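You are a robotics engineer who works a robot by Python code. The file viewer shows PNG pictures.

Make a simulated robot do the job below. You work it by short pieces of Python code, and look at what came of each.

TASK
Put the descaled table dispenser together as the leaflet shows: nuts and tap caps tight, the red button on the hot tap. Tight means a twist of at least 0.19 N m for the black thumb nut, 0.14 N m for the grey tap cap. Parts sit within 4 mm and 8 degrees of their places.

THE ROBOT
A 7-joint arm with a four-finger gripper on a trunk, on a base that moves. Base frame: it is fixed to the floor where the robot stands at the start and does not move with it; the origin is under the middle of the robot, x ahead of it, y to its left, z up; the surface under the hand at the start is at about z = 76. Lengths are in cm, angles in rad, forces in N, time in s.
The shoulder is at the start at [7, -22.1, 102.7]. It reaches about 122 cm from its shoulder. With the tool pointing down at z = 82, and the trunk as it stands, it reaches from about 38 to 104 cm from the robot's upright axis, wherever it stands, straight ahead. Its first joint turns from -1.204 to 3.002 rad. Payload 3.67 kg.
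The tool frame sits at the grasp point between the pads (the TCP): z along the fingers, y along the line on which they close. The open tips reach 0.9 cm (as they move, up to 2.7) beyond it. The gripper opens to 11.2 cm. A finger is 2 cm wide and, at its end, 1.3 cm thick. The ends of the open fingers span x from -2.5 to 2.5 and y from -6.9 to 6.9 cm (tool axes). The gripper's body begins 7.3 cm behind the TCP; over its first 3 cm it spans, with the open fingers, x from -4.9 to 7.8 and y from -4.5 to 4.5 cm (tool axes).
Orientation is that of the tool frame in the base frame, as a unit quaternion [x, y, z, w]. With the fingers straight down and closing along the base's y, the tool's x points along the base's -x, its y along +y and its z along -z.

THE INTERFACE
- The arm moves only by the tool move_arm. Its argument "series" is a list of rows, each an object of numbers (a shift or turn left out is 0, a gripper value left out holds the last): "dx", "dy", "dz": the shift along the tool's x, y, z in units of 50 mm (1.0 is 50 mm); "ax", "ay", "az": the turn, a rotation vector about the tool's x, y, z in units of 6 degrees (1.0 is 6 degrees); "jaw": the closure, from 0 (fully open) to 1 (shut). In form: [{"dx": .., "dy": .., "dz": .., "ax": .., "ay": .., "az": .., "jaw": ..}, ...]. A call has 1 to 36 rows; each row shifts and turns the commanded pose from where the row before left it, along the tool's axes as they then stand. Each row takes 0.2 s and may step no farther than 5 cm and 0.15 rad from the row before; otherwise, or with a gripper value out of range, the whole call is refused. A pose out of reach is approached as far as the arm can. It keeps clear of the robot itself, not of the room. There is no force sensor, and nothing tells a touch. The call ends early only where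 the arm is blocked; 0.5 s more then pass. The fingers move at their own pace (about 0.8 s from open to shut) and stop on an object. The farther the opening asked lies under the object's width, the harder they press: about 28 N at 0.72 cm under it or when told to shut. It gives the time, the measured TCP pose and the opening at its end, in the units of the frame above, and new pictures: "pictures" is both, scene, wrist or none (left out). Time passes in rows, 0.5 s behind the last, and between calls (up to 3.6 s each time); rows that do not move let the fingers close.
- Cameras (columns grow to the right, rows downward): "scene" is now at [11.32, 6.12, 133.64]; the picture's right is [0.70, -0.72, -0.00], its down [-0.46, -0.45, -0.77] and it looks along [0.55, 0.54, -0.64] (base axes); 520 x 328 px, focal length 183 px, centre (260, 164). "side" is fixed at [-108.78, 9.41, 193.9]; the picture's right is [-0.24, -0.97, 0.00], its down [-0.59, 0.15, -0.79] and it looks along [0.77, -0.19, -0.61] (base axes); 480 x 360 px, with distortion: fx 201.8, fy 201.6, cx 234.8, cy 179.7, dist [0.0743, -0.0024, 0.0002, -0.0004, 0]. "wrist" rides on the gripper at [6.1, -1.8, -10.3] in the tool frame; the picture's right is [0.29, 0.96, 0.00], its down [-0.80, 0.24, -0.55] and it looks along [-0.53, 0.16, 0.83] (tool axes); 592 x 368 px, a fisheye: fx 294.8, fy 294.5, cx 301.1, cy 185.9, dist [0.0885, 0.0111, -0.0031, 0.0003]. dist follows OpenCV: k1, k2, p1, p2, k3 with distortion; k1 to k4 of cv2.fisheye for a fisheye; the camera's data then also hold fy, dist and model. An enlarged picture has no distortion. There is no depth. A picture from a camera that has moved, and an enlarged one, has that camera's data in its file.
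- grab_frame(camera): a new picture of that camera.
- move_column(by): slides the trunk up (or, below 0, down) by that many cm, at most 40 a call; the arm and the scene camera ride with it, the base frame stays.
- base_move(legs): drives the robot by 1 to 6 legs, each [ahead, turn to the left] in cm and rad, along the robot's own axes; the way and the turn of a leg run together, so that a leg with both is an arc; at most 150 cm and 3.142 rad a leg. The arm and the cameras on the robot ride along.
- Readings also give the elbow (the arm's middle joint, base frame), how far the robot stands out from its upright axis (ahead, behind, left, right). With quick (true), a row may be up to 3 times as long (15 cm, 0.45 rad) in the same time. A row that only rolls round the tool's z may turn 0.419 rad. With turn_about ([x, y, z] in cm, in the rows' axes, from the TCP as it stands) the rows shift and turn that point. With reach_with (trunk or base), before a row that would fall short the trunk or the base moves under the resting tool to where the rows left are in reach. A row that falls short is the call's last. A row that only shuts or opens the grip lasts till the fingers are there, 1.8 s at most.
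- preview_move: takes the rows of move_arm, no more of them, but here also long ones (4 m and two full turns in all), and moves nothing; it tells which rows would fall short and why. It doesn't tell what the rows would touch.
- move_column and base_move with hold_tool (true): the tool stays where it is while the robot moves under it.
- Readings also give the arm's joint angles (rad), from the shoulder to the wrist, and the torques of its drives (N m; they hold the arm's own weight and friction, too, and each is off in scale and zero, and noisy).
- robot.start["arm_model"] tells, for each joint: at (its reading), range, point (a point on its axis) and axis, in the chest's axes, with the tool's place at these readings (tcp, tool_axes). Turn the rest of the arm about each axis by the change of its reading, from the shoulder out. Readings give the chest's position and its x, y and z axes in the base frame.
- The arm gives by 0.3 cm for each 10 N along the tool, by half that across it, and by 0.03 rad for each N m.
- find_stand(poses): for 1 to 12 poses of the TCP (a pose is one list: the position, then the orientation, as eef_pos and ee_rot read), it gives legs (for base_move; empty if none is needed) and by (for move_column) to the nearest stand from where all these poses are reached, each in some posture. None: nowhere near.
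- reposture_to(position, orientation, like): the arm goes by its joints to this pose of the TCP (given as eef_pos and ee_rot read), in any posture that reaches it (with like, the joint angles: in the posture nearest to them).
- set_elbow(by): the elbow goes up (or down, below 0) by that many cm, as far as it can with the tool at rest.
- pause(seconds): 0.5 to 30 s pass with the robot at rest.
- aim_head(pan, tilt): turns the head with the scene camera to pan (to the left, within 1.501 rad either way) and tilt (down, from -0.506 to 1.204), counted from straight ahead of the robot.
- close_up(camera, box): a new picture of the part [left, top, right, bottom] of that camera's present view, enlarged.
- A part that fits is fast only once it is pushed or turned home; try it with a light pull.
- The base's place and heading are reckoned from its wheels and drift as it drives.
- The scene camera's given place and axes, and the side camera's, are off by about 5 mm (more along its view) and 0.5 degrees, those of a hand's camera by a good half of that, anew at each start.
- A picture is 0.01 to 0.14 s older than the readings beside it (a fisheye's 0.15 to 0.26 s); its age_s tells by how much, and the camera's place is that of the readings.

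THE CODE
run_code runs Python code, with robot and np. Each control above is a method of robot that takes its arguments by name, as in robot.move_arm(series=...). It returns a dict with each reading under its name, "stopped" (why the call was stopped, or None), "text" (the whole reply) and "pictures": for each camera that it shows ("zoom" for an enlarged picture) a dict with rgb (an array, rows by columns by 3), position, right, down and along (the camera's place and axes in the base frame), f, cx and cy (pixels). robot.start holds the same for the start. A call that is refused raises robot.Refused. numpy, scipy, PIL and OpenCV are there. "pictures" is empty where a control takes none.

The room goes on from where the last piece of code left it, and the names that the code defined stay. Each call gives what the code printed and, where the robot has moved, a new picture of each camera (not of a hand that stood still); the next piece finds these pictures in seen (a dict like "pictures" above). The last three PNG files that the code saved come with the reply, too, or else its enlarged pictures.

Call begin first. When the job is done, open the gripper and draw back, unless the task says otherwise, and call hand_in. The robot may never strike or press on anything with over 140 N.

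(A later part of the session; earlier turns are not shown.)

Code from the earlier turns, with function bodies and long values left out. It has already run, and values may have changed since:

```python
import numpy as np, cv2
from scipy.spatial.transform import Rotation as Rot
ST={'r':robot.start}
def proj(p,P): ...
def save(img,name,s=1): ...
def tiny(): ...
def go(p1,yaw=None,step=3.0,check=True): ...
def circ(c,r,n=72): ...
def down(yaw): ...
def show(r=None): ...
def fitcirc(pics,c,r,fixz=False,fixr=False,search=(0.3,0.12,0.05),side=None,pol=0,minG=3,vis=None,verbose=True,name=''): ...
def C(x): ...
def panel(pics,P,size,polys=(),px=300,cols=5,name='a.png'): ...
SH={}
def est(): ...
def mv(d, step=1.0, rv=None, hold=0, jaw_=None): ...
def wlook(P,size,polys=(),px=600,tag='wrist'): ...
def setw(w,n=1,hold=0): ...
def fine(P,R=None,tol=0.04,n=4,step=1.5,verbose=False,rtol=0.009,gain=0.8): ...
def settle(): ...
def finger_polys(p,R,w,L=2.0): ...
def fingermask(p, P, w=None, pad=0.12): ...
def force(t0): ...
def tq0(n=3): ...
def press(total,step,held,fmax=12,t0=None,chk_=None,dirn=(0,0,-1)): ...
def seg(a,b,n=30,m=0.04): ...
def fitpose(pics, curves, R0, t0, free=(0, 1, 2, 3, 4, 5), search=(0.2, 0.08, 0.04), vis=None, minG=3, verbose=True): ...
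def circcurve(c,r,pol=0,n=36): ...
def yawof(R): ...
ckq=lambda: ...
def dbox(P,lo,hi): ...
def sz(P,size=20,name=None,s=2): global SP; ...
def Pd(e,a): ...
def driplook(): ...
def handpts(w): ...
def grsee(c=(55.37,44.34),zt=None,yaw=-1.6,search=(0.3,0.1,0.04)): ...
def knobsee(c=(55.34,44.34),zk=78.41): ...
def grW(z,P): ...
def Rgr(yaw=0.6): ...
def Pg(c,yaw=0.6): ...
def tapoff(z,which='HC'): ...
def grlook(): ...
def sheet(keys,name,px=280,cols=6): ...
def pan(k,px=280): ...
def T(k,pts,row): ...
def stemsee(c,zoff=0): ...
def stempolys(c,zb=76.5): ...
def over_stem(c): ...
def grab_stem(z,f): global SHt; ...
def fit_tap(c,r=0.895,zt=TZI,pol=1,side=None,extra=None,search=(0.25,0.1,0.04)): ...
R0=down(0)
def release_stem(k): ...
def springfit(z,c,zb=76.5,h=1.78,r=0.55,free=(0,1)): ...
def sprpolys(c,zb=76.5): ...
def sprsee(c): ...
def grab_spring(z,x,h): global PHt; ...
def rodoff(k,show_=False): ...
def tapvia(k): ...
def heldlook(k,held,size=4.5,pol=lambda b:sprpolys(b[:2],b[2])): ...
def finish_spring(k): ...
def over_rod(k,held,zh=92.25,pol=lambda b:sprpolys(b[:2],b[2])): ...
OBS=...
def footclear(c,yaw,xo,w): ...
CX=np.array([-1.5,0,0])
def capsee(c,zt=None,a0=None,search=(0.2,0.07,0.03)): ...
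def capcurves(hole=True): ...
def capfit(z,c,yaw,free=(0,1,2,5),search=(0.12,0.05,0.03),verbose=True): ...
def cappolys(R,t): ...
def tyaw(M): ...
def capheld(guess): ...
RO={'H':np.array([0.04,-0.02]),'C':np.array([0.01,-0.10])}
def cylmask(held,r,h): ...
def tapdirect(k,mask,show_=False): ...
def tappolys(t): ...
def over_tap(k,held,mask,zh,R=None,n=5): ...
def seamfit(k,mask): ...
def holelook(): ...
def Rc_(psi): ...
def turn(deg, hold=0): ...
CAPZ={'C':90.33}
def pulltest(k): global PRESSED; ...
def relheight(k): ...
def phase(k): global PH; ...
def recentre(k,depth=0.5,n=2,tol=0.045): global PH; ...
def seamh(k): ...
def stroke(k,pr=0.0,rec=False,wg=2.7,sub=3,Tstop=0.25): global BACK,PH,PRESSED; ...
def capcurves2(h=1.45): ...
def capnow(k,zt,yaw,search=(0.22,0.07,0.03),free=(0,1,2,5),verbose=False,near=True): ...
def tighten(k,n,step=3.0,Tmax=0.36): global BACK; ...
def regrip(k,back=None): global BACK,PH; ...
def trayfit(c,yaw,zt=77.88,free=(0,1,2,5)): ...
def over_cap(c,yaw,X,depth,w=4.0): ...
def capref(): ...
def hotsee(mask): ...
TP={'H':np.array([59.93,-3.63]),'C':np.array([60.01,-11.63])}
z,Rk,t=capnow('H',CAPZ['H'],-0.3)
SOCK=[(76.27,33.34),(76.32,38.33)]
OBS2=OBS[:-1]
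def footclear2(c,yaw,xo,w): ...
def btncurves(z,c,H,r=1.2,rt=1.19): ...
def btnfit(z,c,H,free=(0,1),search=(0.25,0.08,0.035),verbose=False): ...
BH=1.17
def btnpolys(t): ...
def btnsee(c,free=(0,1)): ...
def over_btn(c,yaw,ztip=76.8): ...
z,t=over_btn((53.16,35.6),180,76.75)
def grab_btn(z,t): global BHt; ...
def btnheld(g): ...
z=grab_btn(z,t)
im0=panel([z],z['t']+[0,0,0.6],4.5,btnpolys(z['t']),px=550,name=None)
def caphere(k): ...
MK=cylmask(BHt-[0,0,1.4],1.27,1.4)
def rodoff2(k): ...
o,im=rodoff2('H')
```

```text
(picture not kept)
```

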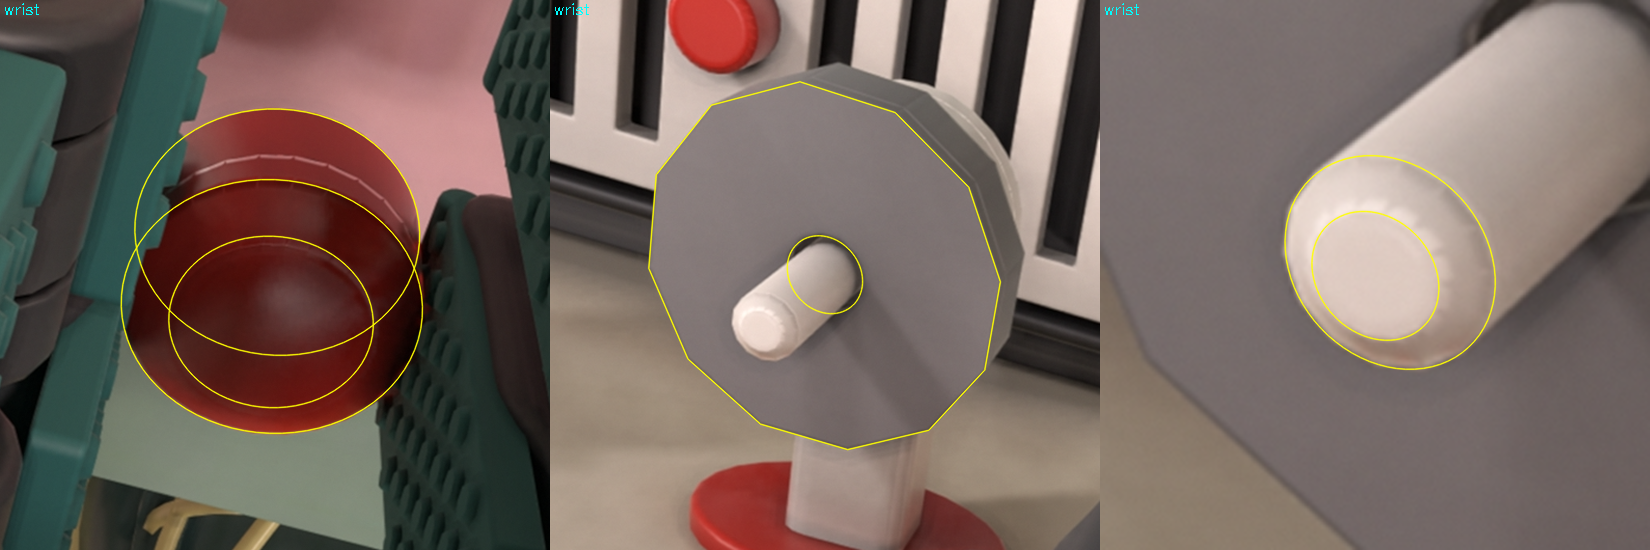

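```python
tiny()
TP={'H':np.array([59.9,-3.65]),'C':np.array([60.0,-11.63])};RO['H']=np.array([0.04,-0.02]);TV=np.array([-0.09,8.0])
def btnalign(k,zh=92.3,useother=True):
    fine(np.r_[TP[k],zh+0.7]-R0.apply(BHt),R0,tol=0.15,n=1,step=1.0)
    for i in range(5):
        settle();z,Rk,t=caphere(k);tt=[t]
        if useother:
            zo,Ro,to=caphere('C' if k=='H' else 'H');tt.append(to+np.r_[TV if k=='H' else -TV,0])
        print('   ',np.array(tt).round(3).tolist());tm=np.mean(tt,0);assert abs(tm[2]-89.75)<0.35 and np.abs(tm[:2]-TP[k]).max()<0.4
        h=z['tp']+z['tR']@BHt;e=np.r_[tm[:2]+RO[k]-h[:2],zh+tm[2]-89.75-h[2]];print('e',e)
        if (np.abs(e[:2]).max()<0.03 and abs(e[2])<0.12) or i==4: break
        if abs(e[2])<0.12: e[2]=0
        mv(e*np.where(np.abs(e)>0.3,1,0.85),0.3)
    s=sz(h,9);panel([z,s],t+[0,0,1],6,cappolys(Rk,t)+btnpolys(h),px=650,name='a.png');show()
btnalign('H')
```

```text
fine 1 err [ 0.039 -0.054 -0.005] rot [ 0.376 -7.598 -3.992]
    [[59.74, -3.678, 89.795], [59.897, -3.652, 89.791]]
e [ 0.017 -0.082 -0.657]
    [[59.428, -3.826, 90.619], [59.863, -3.627, 89.85]]
Traceback (most recent call last):
  File "code210", line 15, in <module>
    btnalign('H')
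    ~~~~~~~~^^^^^
  File "code210", line 9, in btnalign
    print('   ',np.array(tt).round(3).tolist());tm=np.mean(tt,0);assert abs(tm[2]-89.75)<0.35 and np.abs(tm[:2]-TP[k]).max()<0.4
                                                                        ^^^^^^^^^^^^^^^^^^^^^^^^^^^^^^^^^^^^^^^^^^^^^^^^^^^^^^^^
AssertionError
at 2320 s; pictures: scene, wrist, side, t.png
```

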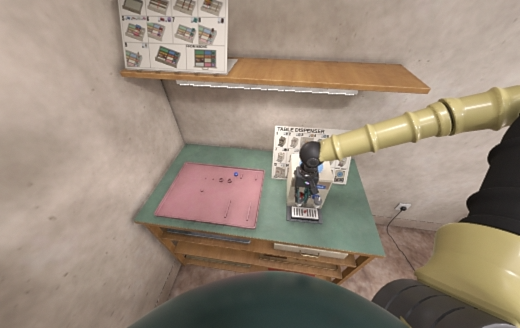

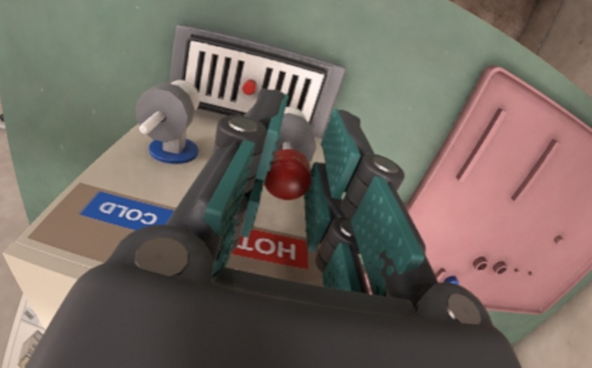

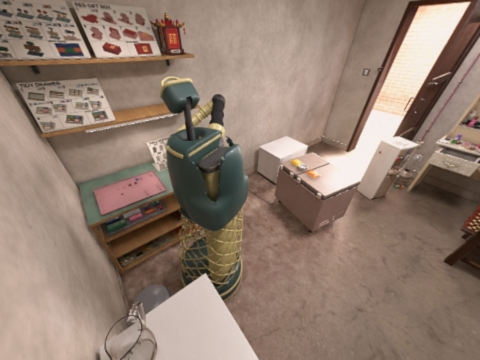

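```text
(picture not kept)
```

```python
tiny()
def capvia(k):
    zo,Ro,to=caphere('C' if k=='H' else 'H');t=to+np.r_[TV if k=='H' else -TV,0];assert abs(t[2]-89.75)<0.35 and np.abs(t[:2]-TP[k]).max()<0.4,t
    z=wlook(t,6);vis=lambda p,P:fingermask(p,P,pad=0.1)&MK(p,P)
    Rk,t2=fitpose([z],capcurves()+[circcurve([0,0,0],0.37,pol=1)],Rot.from_euler('z',0.2,degrees=True).as_matrix(),t,free=(0,1),search=(0.07,0.035),vis=vis,minG=2,verbose=False)
    print('   via other',t,'direct',t2[:2]);return z,Rk,t,t2
def btnalign(k,zh=92.3,wd=0.5):
    for i in range(5):
        settle();z,Rk,t,t2=capvia(k);tm=t*(1-wd)+t2*wd
        h=z['tp']+z['tR']@BHt;e=np.r_[tm[:2]+RO[k]-h[:2],zh+tm[2]-89.75-h[2]];print('e',e)
        if (np.abs(e[:2]).max()<0.03 and abs(e[2])<0.12) or i==4: break
        if abs(e[2])<0.12: e[2]=0
        mv(e*np.where(np.abs(e)>0.3,1,0.85),0.3)
    s=sz(h,9);panel([z,s],t+[0,0,1],6,cappolys(Rk,t2)+btnpolys(h),px=700,name='a.png');show()
btnalign('H')
```

```text
via other [59.856 -3.647 89.849] direct [59.807 -3.677]
e [ 0.049 -0.141 -0.015]
   via other [59.828 -3.694 89.827] direct [59.773 -3.725]
e [ 0.075 -0.035 -0.065]
   via other [59.813 -3.694 89.848] direct [59.755 -3.737]
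e [ 0.029  0.016 -0.008]
t 2322.5 T [58.37  -3.789 95.23 ] yaw 0.2 z [-0.008 -0.    -1.   ] w 2.4 q [ 2.196  1.037  0.569  2.311 -1.632 -1.042  1.499] stop None
at 2322 s; pictures: scene, wrist, side, t.png, a.png
```

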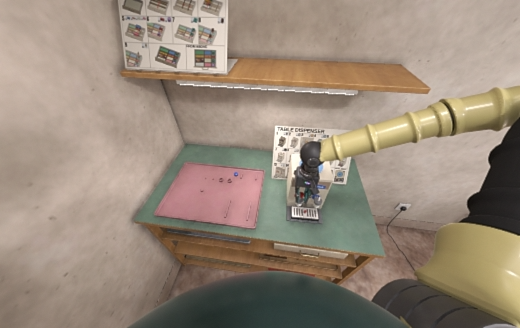

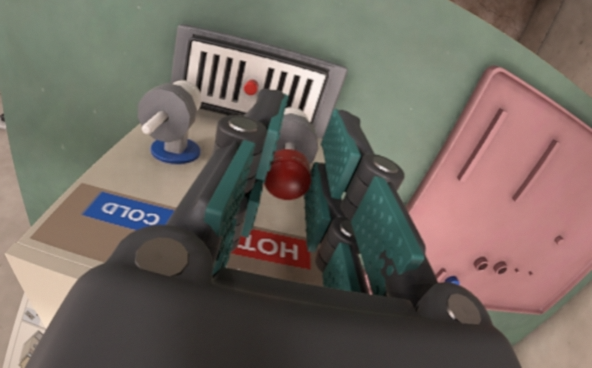

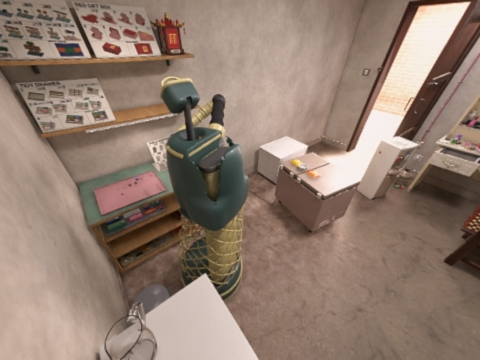

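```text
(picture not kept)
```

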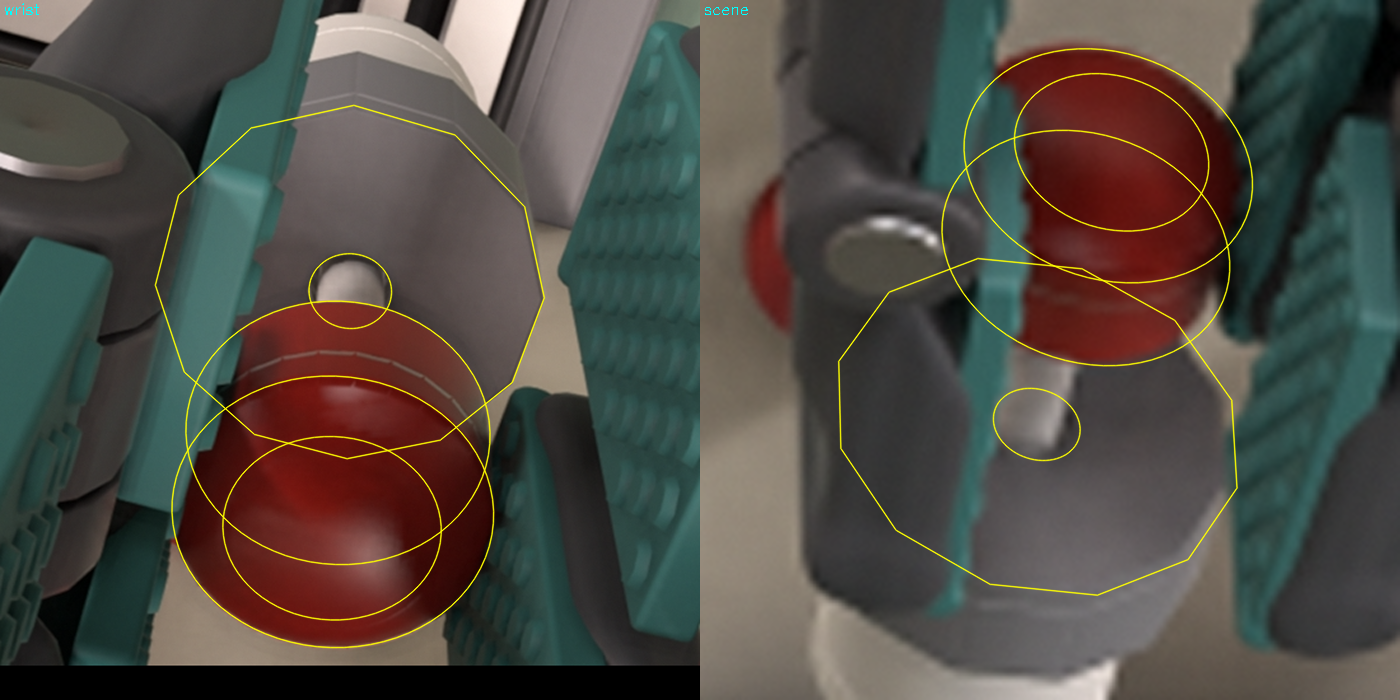

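```python
tiny()
def btnstate(k):
    ht,z=btnheld(BHt);_,Rk,t,t2=capvia(k);b=z['t'];print('   bottom above cap %.2f'%(b[2]-t[2]),'xy off',b[:2]-(t[:2]+t2[:2])/2-RO[k]);return z,t2,Rk
tb=tq0();press(1.5,0.1,BHt,fmax=4.5,t0=tb);settle();z,t2,Rk=btnstate('H')
s=sz(z['t'],9);z=wlook(t2+[0,0,1],6);panel([z,s],t2+[0,0,1],6,cappolys(Rk,t2)+btnpolys(z['tp']+z['tR']@BHt),px=700,name='a.png');
```

```text
cmd 0.10 [59.915 -3.752 92.379] lag 0.07 F [ 0.1 -0.5  0. ] 
  cmd 0.20 [59.937 -3.565 92.173] lag -0.04 F [-0.1  0.1 -0.4] 
  cmd 0.30 [59.929 -3.582 92.189] lag 0.08 F [-0.4 -0.2 -0.4] 
  cmd 0.40 [59.862 -3.677 92.089] lag 0.08 F [ 0.7  0.7 -1.7] 
  cmd 0.50 [59.896 -3.751 92.006] lag 0.09 F [ 0.1 -0.   1. ] 
  cmd 0.60 [59.899 -3.629 91.882] lag 0.07 F [ 0.4 -0.2  0.1] 
  cmd 0.70 [59.929 -3.759 91.72 ] lag 0.01 F [-0.1 -0.1  0. ] 
  cmd 0.80 [59.918 -3.738 91.724] lag 0.11 F [0.  0.  0.7] 
  cmd 0.90 [59.827 -3.728 91.52 ] lag 0.01 F [-0.4  0.3  0.6] 
  cmd 1.00 [59.816 -3.688 91.366] lag -0.05 F [-0.1 -0.4  0.2] 
  cmd 1.10 [59.876 -3.725 91.306] lag -0.01 F [-0.  -0.1 -1.1] 
  cmd 1.20 [59.86  -3.571 91.256] lag 0.04 F [ 0.2  0.8 -1.1] 
  cmd 1.30 [59.855 -3.598 91.245] lag 0.13 F [-1.4 -0.1  3.6] 
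  cmd 1.40 [59.873 -3.601 91.24 ] lag 0.23 F [-0.7 -0.2  9.1] 
button in hand [-1.499  0.002  2.898]
   via other [59.835 -3.567 89.813] direct [59.809 -3.582]
   bottom above cap 1.36 xy off [ 0.047 -0.004]
at 2330 s; pictures: scene, wrist, side, t.png, a.png
```

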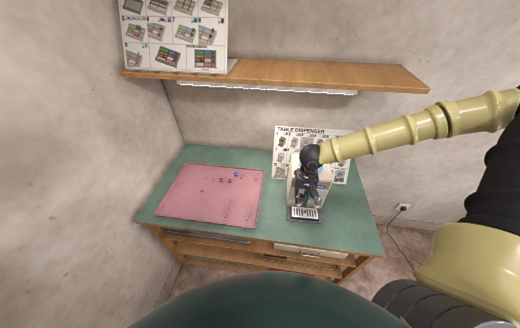

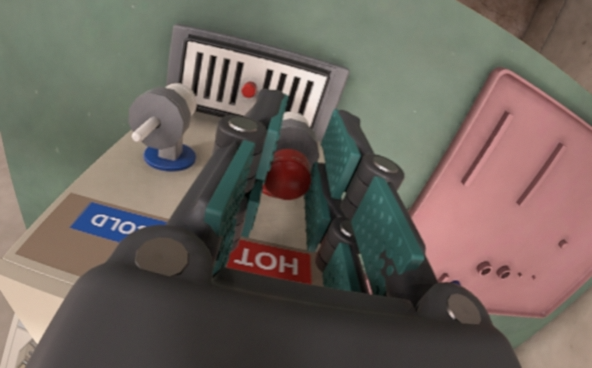

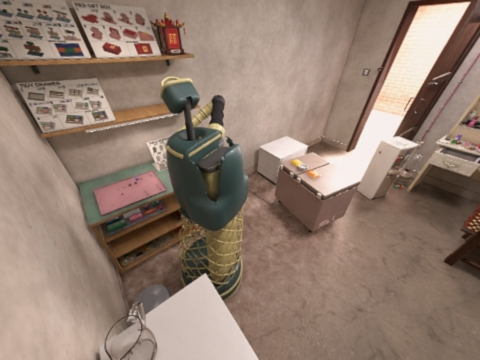

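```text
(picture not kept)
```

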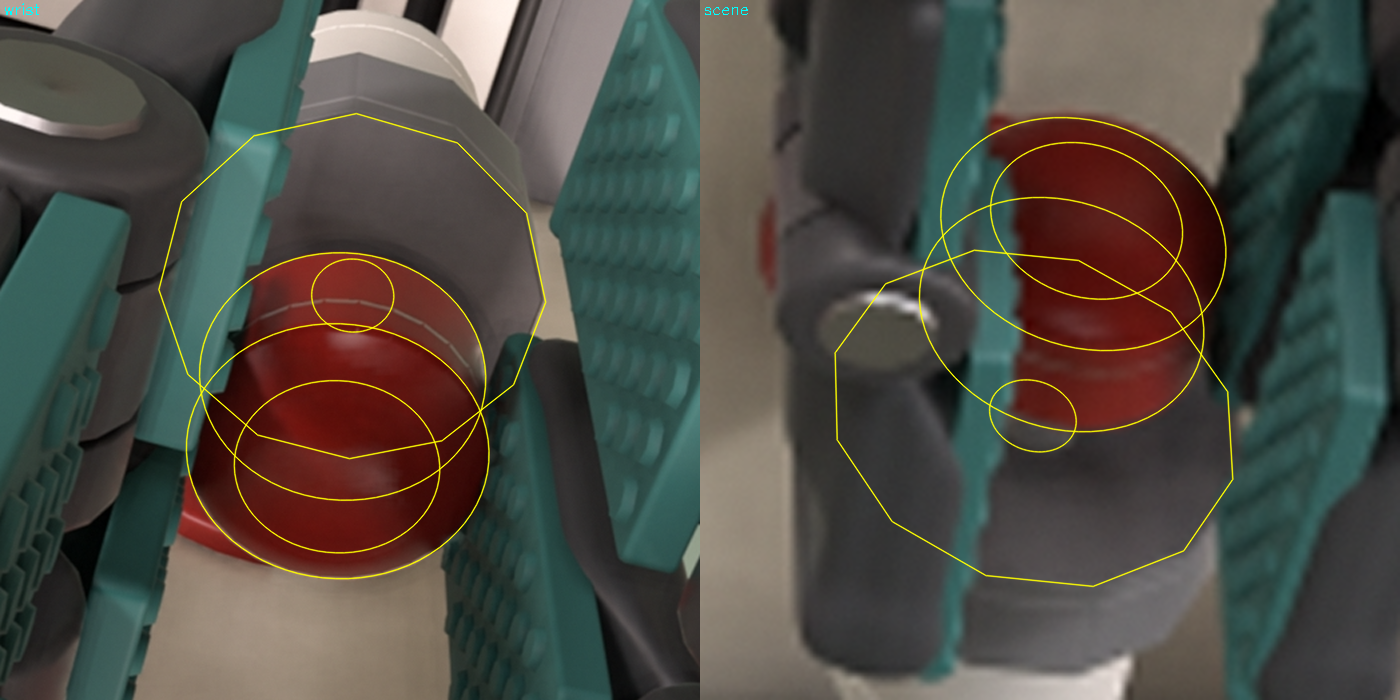

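```python
tiny()
def gap(k):
    p,R=est();b0=p+R.apply(BHt);z=wlook(b0-[0,0,0.5],5.5);b=btnfit(z,b0,BH,free=(1,2),search=(0.12,0.05,0.03))
    vis=lambda p,P:fingermask(p,P,pad=0.1)&MK(p,P);best_=None
    Rk,t=fitpose([z],capcurves(),Rot.from_euler('z',0.2,degrees=True).as_matrix(),np.r_[b[:2]-RO[k],b[2]-GAP0],free=(1,2),search=(0.12,0.05,0.03),vis=vis,minG=2,verbose=False)
    return 'gap %.3f slip %.3f'%(b[2]-t[2],b[2]-b0[2])
GAP0=1.4;print(gap('H'))
press(0.5,0.1,BHt,fmax=18,t0=tb,chk_=lambda:gap('H'));settle();print(force(tb),gap('H'))
```

```text
gap 1.487 slip -0.023
  cmd 0.10 [59.969 -3.63  91.281] lag 0.14 F [-0.3 -1.  10.3] gap 1.510 slip -0.021
  cmd 0.20 [59.91  -3.604 91.307] lag 0.27 F [-0.3 -0.1 11.8] gap 1.415 slip -0.021
  cmd 0.30 [59.938 -3.583 91.296] lag 0.36 F [-0.2 -1.1 17.1] gap 1.484 slip -0.021
  cmd 0.40 [60.    -3.667 91.242] lag 0.40 F [ 1.5 -1.2 17.1] gap 1.506 slip -0.023
  cmd 0.50 [59.997 -3.664 91.24 ] lag 0.50 F [ 1.9 -0.6 18.8] gap 1.417 slip -0.013
[ 1.585 -0.655 18.774] gap 1.408 slip -0.013
at 2333 s; pictures: scene, wrist, side, t.png
```

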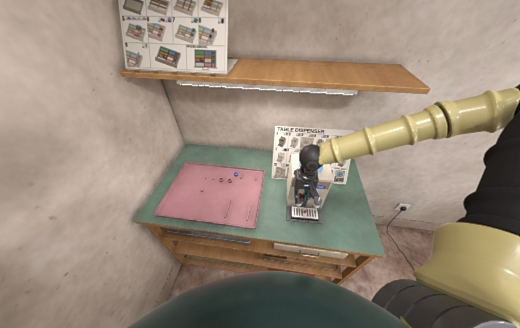

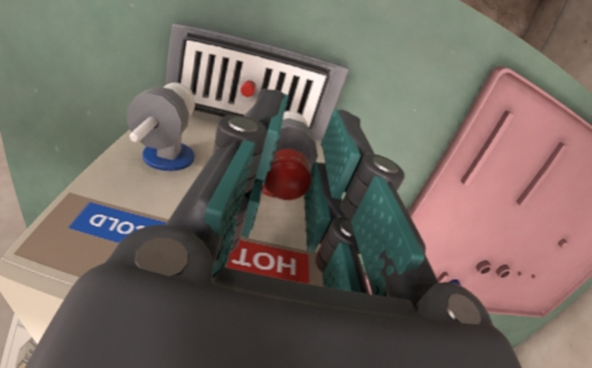

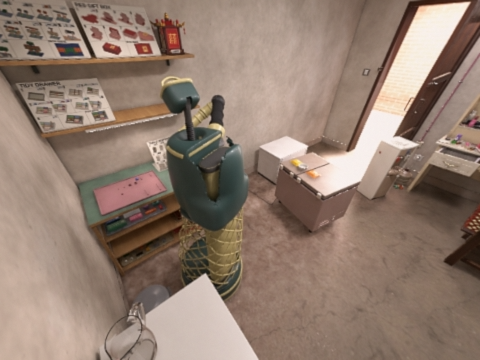

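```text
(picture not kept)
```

```python
tiny()
mv([0,0,0.62],0.15);settle();p,R=est();print(p+R.apply(BHt),force(tb),gap('H'))
t1=tq0();p,R=est();h0=(p+R.apply(BHt))[2]
for i in range(5):
    mv([0,0,0.1],0.1);settle();p,R=est();F=(force(t1));settle();F=(F+force(t1))/2;print('up %.1f'%(0.1*(i+1)),'moved %.2f'%((p+R.apply(BHt))[2]-h0),np.round(F,1),np.round(force(tb),1),gap('H'))
    up=0.1*(i+1)
    if F[2]<-4.5: break
print(up)
```

```text
[59.905 -3.664 91.322] [0.579 0.444 4.766] gap 1.455 slip -0.009
up 0.1 moved -0.01 [-0.7  0.  -2.1] [0.4 0.4 1.9] gap 1.495 slip -0.007
up 0.2 moved 0.06 [-0.3 -0.1 -4.8] [-0.1  0.2 -0.9] gap 1.398 slip -0.004
0.2
at 2339 s; pictures: scene, wrist, side, t.png
```

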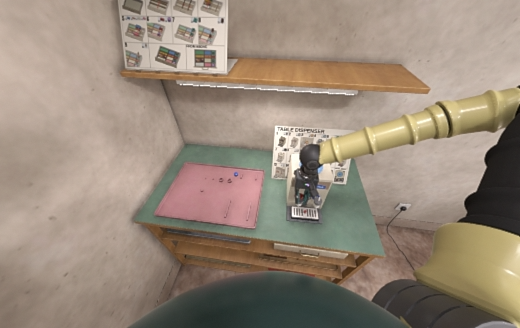

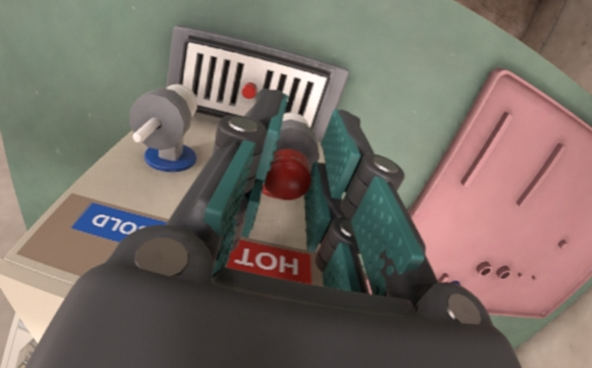

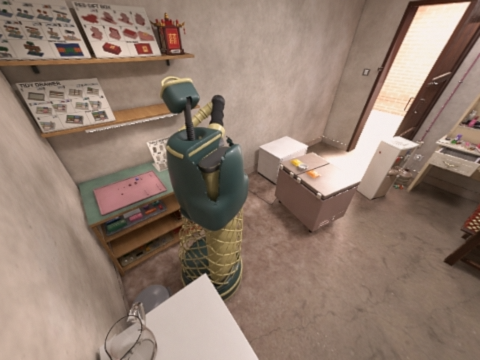

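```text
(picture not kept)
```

```python
tiny()
up=0
for i in range(5):
    mv([0,0,0.1],0.1);up+=0.1;settle();p,R=est();F=force(tb);settle();F=(F+force(tb))/2;print('up %.1f'%up,'z %.2f'%((p+R.apply(BHt))[2]),np.round(F,1),gap('H'))
    if F[2]<-4.5: break
print(up)
```

```text
up 0.1 z 91.28 [-0.2  0.1  0.2] gap 1.545 slip -0.002
up 0.2 z 91.45 [-0.2  1.2 -4.4] gap 1.515 slip -0.003
up 0.3 z 91.50 [-0.5  0.3 -5.5] gap 1.583 slip -0.001
0.30000000000000004
at 2343 s; pictures: scene, wrist, side, t.png
```

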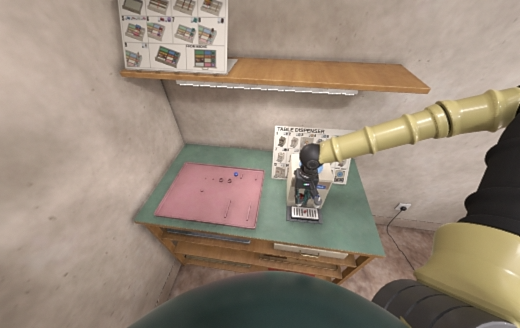

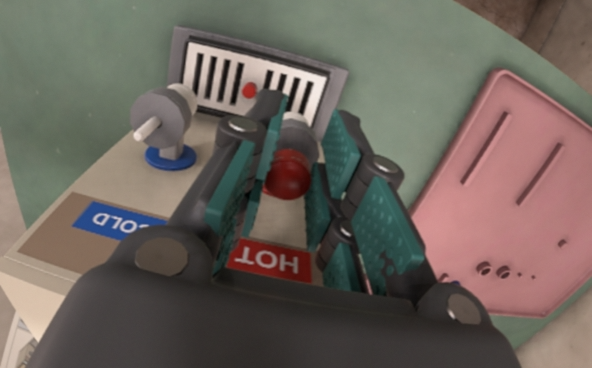

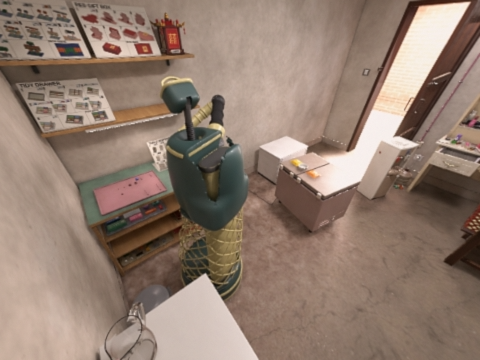

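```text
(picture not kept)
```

```python
tiny()
mv([0,0,-0.45],0.15);_,lag=press(0.7,0.14,BHt,fmax=15,t0=tb);settle();print(force(tb),gap('H'))
def btnrelease():
    for i in range(8):
        F=force(tb)
        if F[2]<3.5: break
        mv([0,0,min(0.3,F[2]*0.025)],0.15)
    print('unloaded',F);setw(2.6,n=1,hold=1);setw(3.2,n=2,hold=1);mv([0,0,3.5],0.6)
btnrelease();settle()
z=wlook(np.r_[TP['H'],91],6);s=sz(np.r_[TP['H'],91],10);panel([z,s],np.r_[TP['H'],91],6,px=600,name='b.png')
go((57.5,-3,99.5),0);go((57,12,99.5),0);setw(3.1);go((70,26,92),-40);go(np.array([81.5,30.8,86])-down(-80).apply(CX),-80)
z,t=over_btn((81.5,30.8),-80,76.8)
```

```text
cmd 0.14 [59.986 -3.702 91.323] lag 0.10 F [-0.6 -0.2  7.4] 
  cmd 0.28 [59.877 -3.629 91.294] lag 0.21 F [ 1.  -0.1  9.7] 
  cmd 0.42 [59.833 -3.657 91.238] lag 0.29 F [ 0.5 -0.1 13.1] 
  cmd 0.56 [59.924 -3.714 91.188] lag 0.38 F [-0.1 -0.5 16.4] 
[-0.027 -0.563 15.402] gap 1.485 slip -0.008
unloaded [0.667 0.62  3.025]
fine 1 err [-0.016 -0.112 -0.086] rot [-1.806  6.865  1.466]
btn [81.607 30.926 76.5  ] e [ 0.086  0.022 -2.195]
[0.251 0.306 0.33 ]
btn [81.562 30.896 76.5  ] e [ 0.046  0.055 -0.908]
[ 0.158 -0.032  0.219]
btn [81.633 30.907 76.5  ] e [ 0.014 -0.081 -0.555]
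[ 1.192 -0.165 -0.292]
btn [81.612 30.852 76.5  ] e [-0.074  0.029  0.094]
[0.343 0.16  0.711]
in tool [-1.482  0.073  2.939]
t 2367.1 T [81.134 32.264 79.39 ] yaw -80.1 z [ 0.004  0.001 -1.   ] w 3.11 q [ 1.646  0.236  0.82   1.243 -1.213 -0.915  2.625] stop None
at 2367 s; pictures: scene, wrist, side, t.png, b.png, a.png
```

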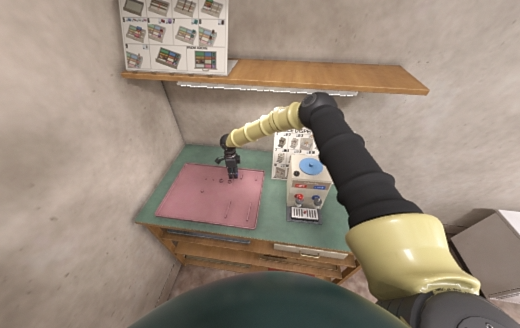

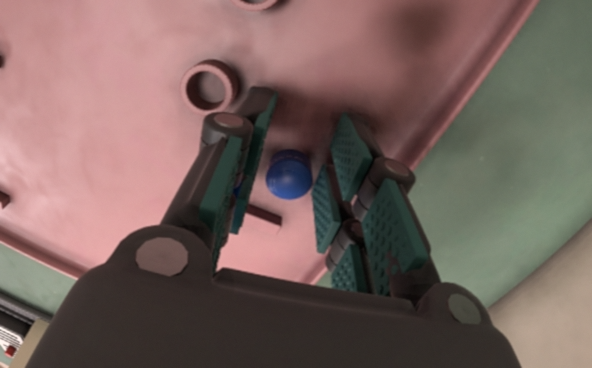

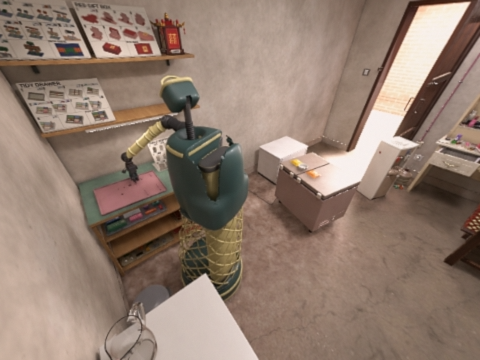

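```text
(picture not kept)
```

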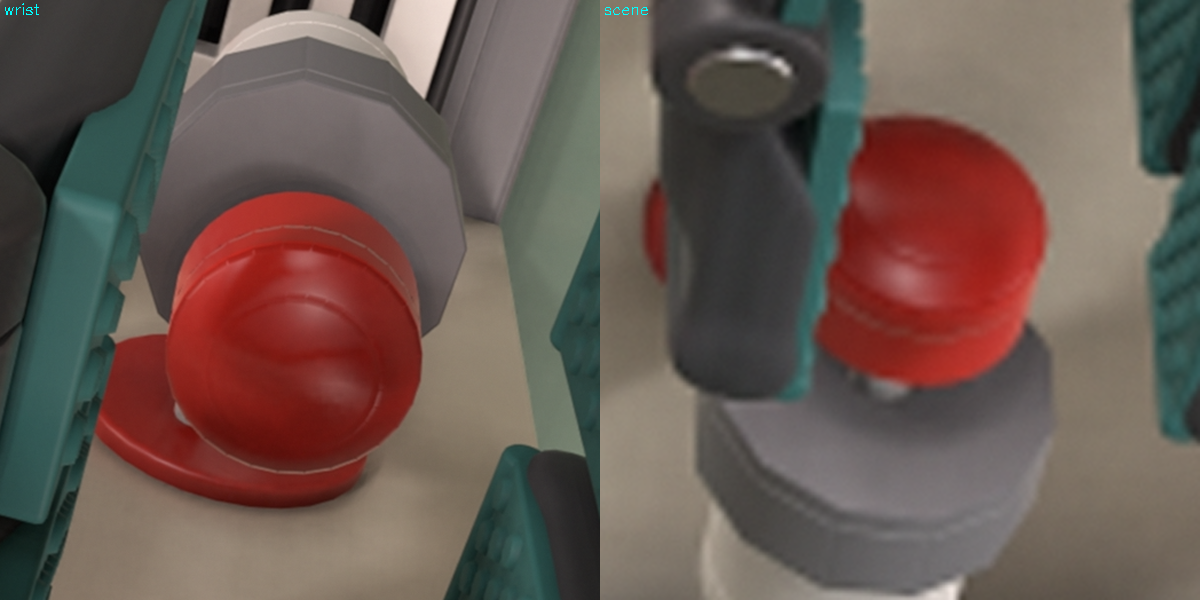

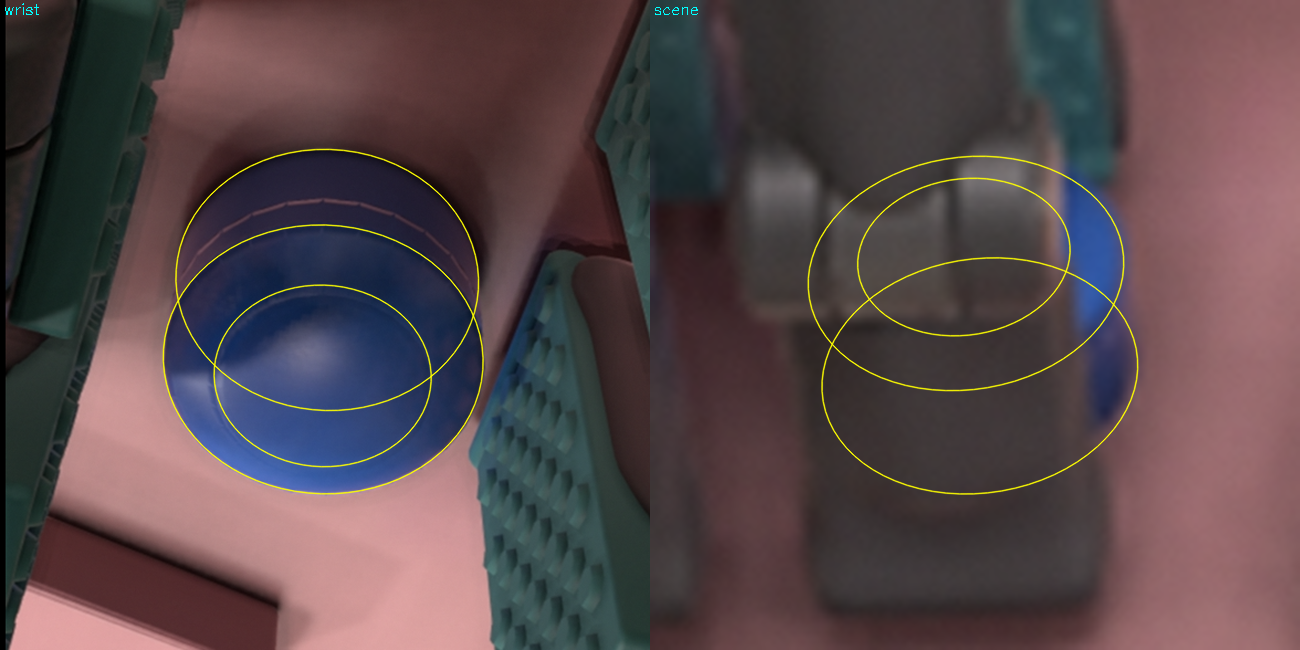

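```python
tiny()
z=grab_btn(z,t);im0=panel([z],z['t']+[0,0,0.6],4.5,btnpolys(z['t']),px=550,name=None);MK=cylmask(BHt-[0,0,1.4],1.27,1.4)
go((74,26,92),-40);go((64,16,99.5),0);go((57.5,8,99.5),0);go((60.2,-5.4,99.5),0);settle()
o,im=rodoff2('C');save(np.hstack([im0,im]),'a.png');RO['C']=o;show()
```

```text
w 2.36
button in hand [-1.516 -0.01   2.911]
C cap [ 60.013 -11.651  89.846] rod off [ 0.032 -0.05 ] 0.23008927685193986
t 2380.8 T [60.27  -5.564 99.49 ] yaw 0.0 z [-0.002  0.002 -1.   ] w 2.36 q [ 2.241  1.129  0.625  2.295 -1.574 -1.152  1.405] stop None
at 2381 s; pictures: scene, wrist, side, t.png, a.png
```

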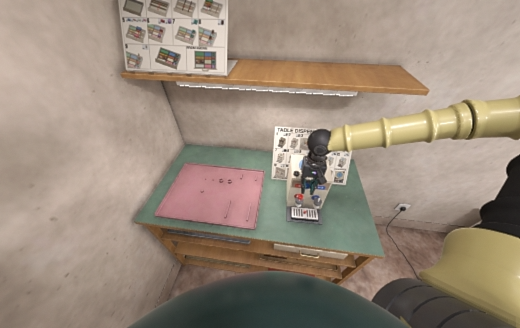

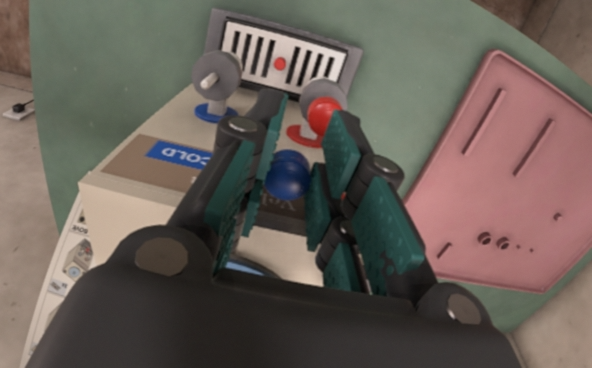

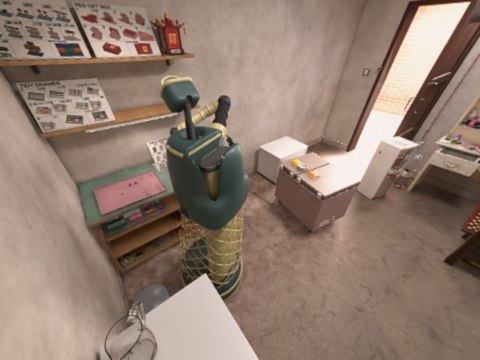

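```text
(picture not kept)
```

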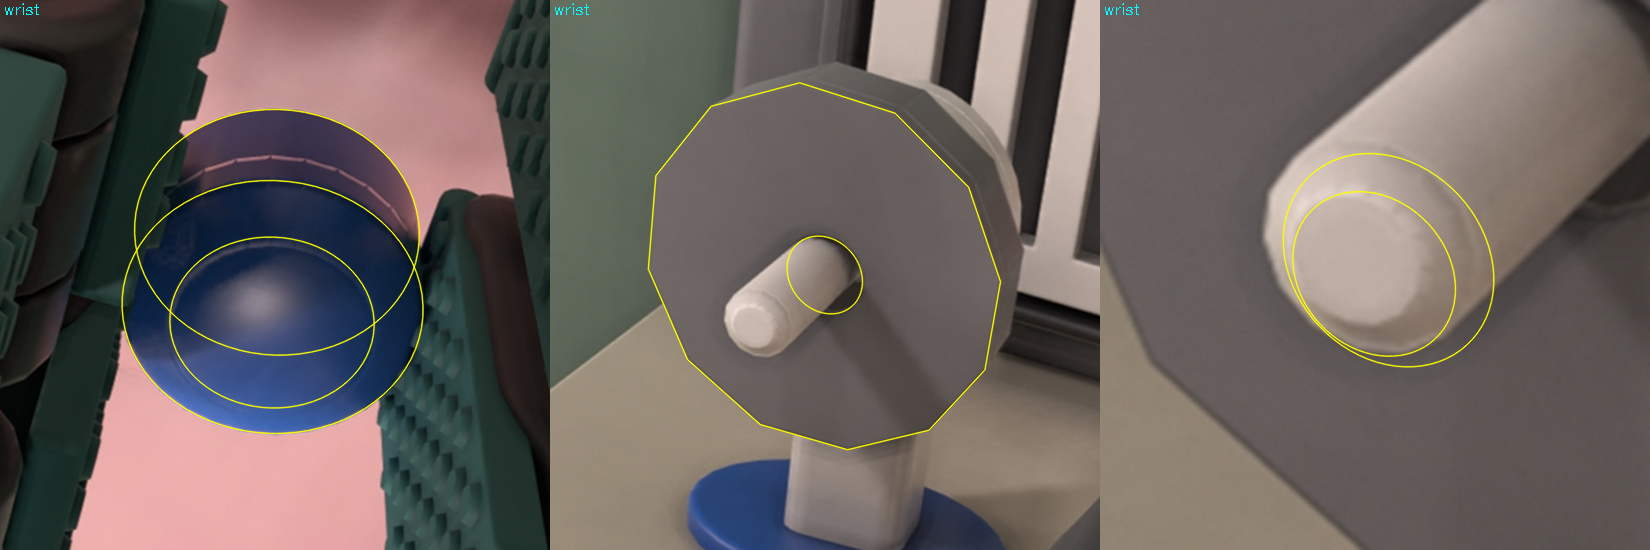

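```python
tiny()
RO['C']=np.array([0.01,-0.10])
def capdirect(k,c):
    z=wlook(c,6);vis=lambda p,P:fingermask(p,P,pad=0.1)&MK(p,P);Rq=Rot.from_euler('z',0.2,degrees=True).as_matrix()
    bot=[cv for cv in capcurves2(1.35) if cv[0][0,2]<-1]
    Rk,t=fitpose([z],bot+[circcurve([0,0,0],0.37,pol=1)],Rq,c,free=(0,1),search=(0.25,0.08),vis=vis,minG=3,verbose=False)
    Rk,t=fitpose([z],capcurves()+bot+[circcurve([0,0,0],0.37,pol=1)],Rq,t,free=(0,1),search=(0.05,0.03),vis=vis,minG=2,verbose=False);return z,Rk,t
fine(np.r_[TP['C'],93.0]-R0.apply(BHt),R0,tol=0.15,n=1,step=1.0);c=np.r_[TP['C'],89.8]
for i in range(5):
    settle();z,Rk,t=capdirect('C',c);assert np.abs(t[:2]-TP['C']).max()<0.35,t
    h=z['tp']+z['tR']@BHt;e=np.r_[t[:2]+RO['C']+[0.03,0.02]-h[:2],92.35-h[2]];print(t,'e',e)
    if (np.abs(e[:2]).max()<0.035 and abs(e[2])<0.12) or i==4: break
    if abs(e[2])<0.12: e[2]=0
    mv(e*np.where(np.abs(e)>0.3,1,0.8),0.3)
s=sz(h,9);panel([z,s],t+[0,0,1],6,cappolys(Rk,t)+btnpolys(h)+[cappolys(Rk,t)[0]-[0,0,1.35]],px=700,name='a.png');show()
```

```text
fine 1 err [-0.142 -0.133 -0.047] rot [-0.412 -1.318  0.394]
[ 60.021 -11.591  89.8  ] e [-0.06  -0.163 -0.706]
[ 60.006 -11.639  89.8  ] e [-0.048 -0.015  0.074]
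[ 59.987 -11.633  89.8  ] e [ 0.024 -0.045  0.03 ]
[ 59.932 -11.638  89.8  ] e [-0.034 -0.002  0.113]
t 2386.6 T [ 58.556 -11.689  95.1  ] yaw 0.0 z [ 0.  0. -1.] w 2.36 q [ 2.241  1.302  0.539  2.327 -1.71  -1.18   1.332] stop None
at 2387 s; pictures: scene, wrist, side, t.png, a.png
```

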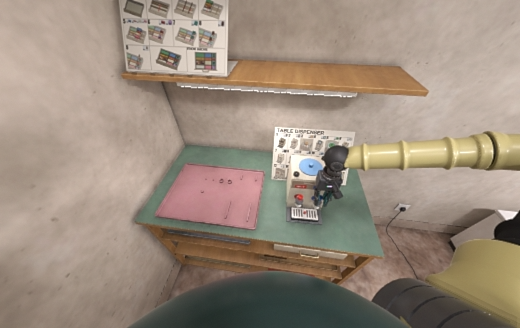

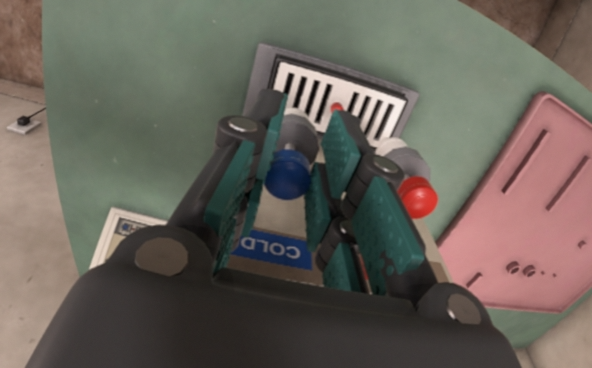

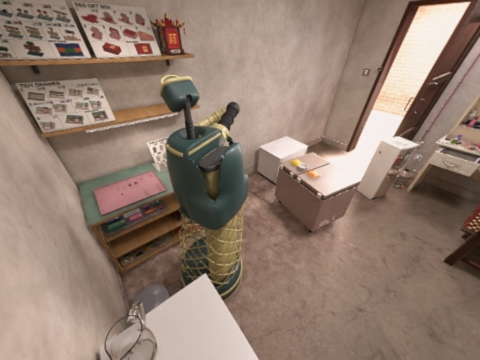

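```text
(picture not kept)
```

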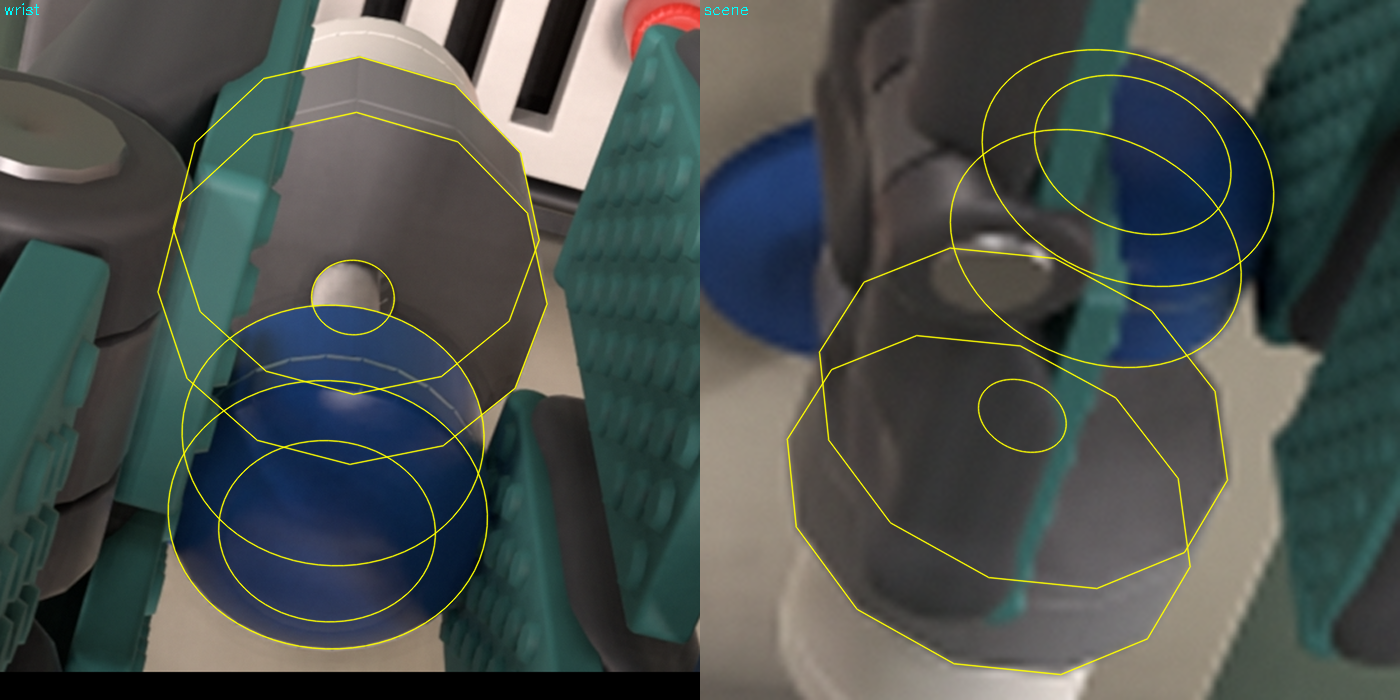

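```python
tiny()
tb=tq0();press(1.5,0.1,BHt,fmax=4.5,t0=tb);settle();p,R=est();b=p+R.apply(BHt);print(b,btnheld(BHt)[0])
if b[2]<91.45: print(gap('C'))
z,Rk,t=capdirect('C',c);s=sz(b,9);panel([z,s],t+[0,0,1],6,cappolys(Rk,t)+btnpolys(z['tp']+z['tR']@BHt),px=700,name='a.png');
```

```text
cmd 0.10 [ 60.006 -11.716  92.237] lag 0.10 F [ 0.5 -0.1  0. ] 
  cmd 0.20 [ 59.882 -11.784  92.139] lag 0.10 F [0.1 0.1 0.7] 
  cmd 0.30 [ 59.97  -11.837  92.027] lag 0.09 F [ 0.2 -0.4  0.4] 
  cmd 0.40 [ 59.989 -11.705  91.911] lag 0.07 F [-0.6  0.2 -0.5] 
  cmd 0.50 [ 59.99  -11.679  91.73 ] lag -0.01 F [-0.2  0.2  1. ] 
  cmd 0.60 [ 60.013 -11.74   91.702] lag 0.06 F [ 0.4 -0.2  0.1] 
  cmd 0.70 [ 60.036 -11.871  91.614] lag 0.08 F [-0.7 -0.3  0.1] 
  cmd 0.80 [ 59.937 -11.743  91.492] lag 0.05 F [ 0.6 -0.   0. ] 
  cmd 0.90 [ 60.086 -11.757  91.358] lag 0.02 F [-0.1  0.2  0.9] 
  cmd 1.00 [ 59.967 -11.826  91.271] lag 0.03 F [-0.1  0.1  2. ] 
  cmd 1.10 [ 60.006 -11.862  91.241] lag 0.10 F [0.1 0.8 0.2] 
  cmd 1.20 [ 60.007 -11.804  91.23 ] lag 0.19 F [-1.   0.4  5.6] 
button in hand [-1.533 -0.001  2.944]
[ 59.932 -11.825  91.244] [-1.533 -0.001  2.944]
gap 1.471 slip -0.011
at 2394 s; pictures: scene, wrist, side, t.png, a.png
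```

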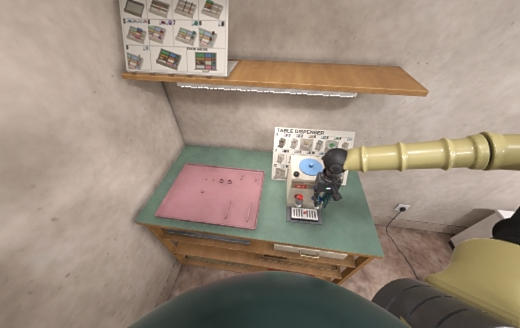

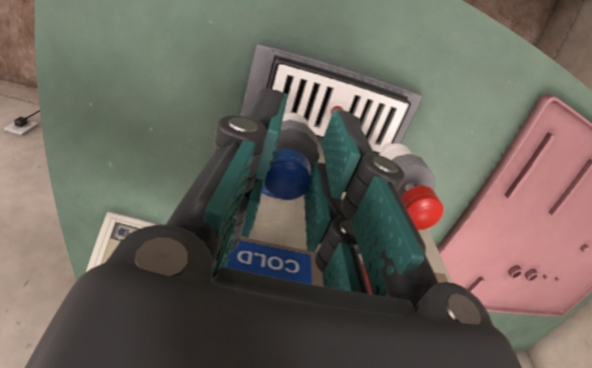

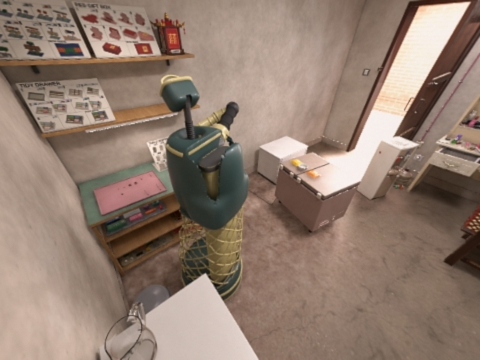

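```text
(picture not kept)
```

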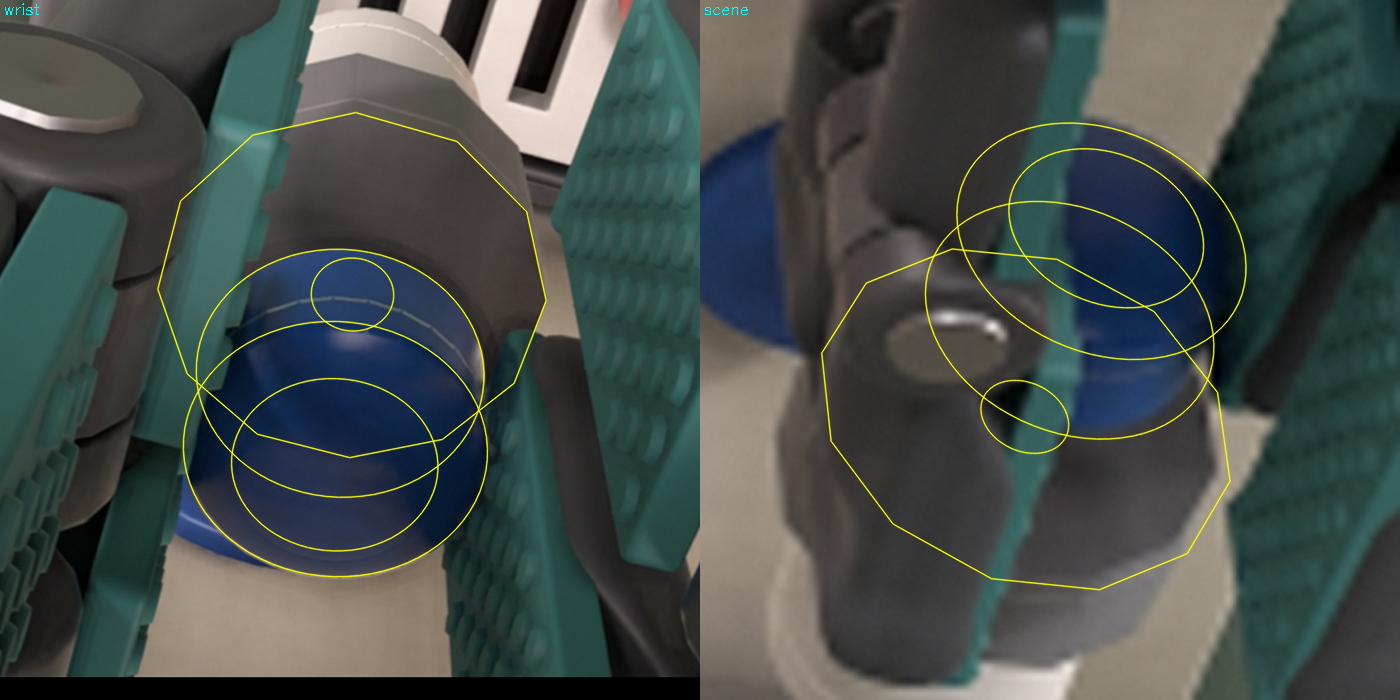

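```python
tiny()
press(0.6,0.12,BHt,fmax=17,t0=tb,chk_=lambda:gap('C'));settle()
up=0
for i in range(14):
    F=force(tb);st=0.25 if F[2]>9 else 0.1;mv([0,0,st],0.15);up+=st;settle();F=force(tb);settle();F=(F+force(tb))/2;p,R=est();print('up %.2f'%up,'z %.2f'%((p+R.apply(BHt))[2]),np.round(F,1),gap('C'))
    if F[2]<-4.5 or (p+R.apply(BHt))[2]>91.7: break
print(up)
```

```text
cmd 0.12 [ 59.961 -11.775  91.198] lag 0.07 F [-1.1 -0.6  8.5] gap 1.485 slip -0.013
  cmd 0.24 [ 59.975 -11.764  91.187] lag 0.18 F [-0.9  0.1 11.9] gap 1.504 slip -0.013
  cmd 0.36 [ 60.048 -11.741  91.203] lag 0.32 F [-0.5 -0.6 14.3] gap 1.455 slip -0.016
  cmd 0.48 [ 59.973 -11.656  91.17 ] lag 0.41 F [ 1.2 -0.6 17.8] gap 1.550 slip -0.017
up 0.25 z 91.22 [0.9 0.1 9. ] gap 1.604 slip 0.006
up 0.35 z 91.23 [1.3 0.1 6.9] gap 1.520 slip 0.007
up 0.45 z 91.29 [-0.1  0.   6.2] gap 1.533 slip 0.008
up 0.55 z 91.29 [1.  0.2 4.6] gap 1.480 slip 0.008
up 0.65 z 91.28 [-0.3  1.   2.7] gap 1.551 slip 0.009
up 0.75 z 91.35 [-0.  -0.1  0. ] gap 1.665 slip 0.011
up 0.85 z 91.33 [ 0.7  0.9 -1.2] gap 1.581 slip 0.011
up 0.95 z 91.34 [ 0.2  0.9 -5.4] gap 1.674 slip 0.013
0.9499999999999998
at 2407 s; pictures: scene, wrist, side, t.png
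```

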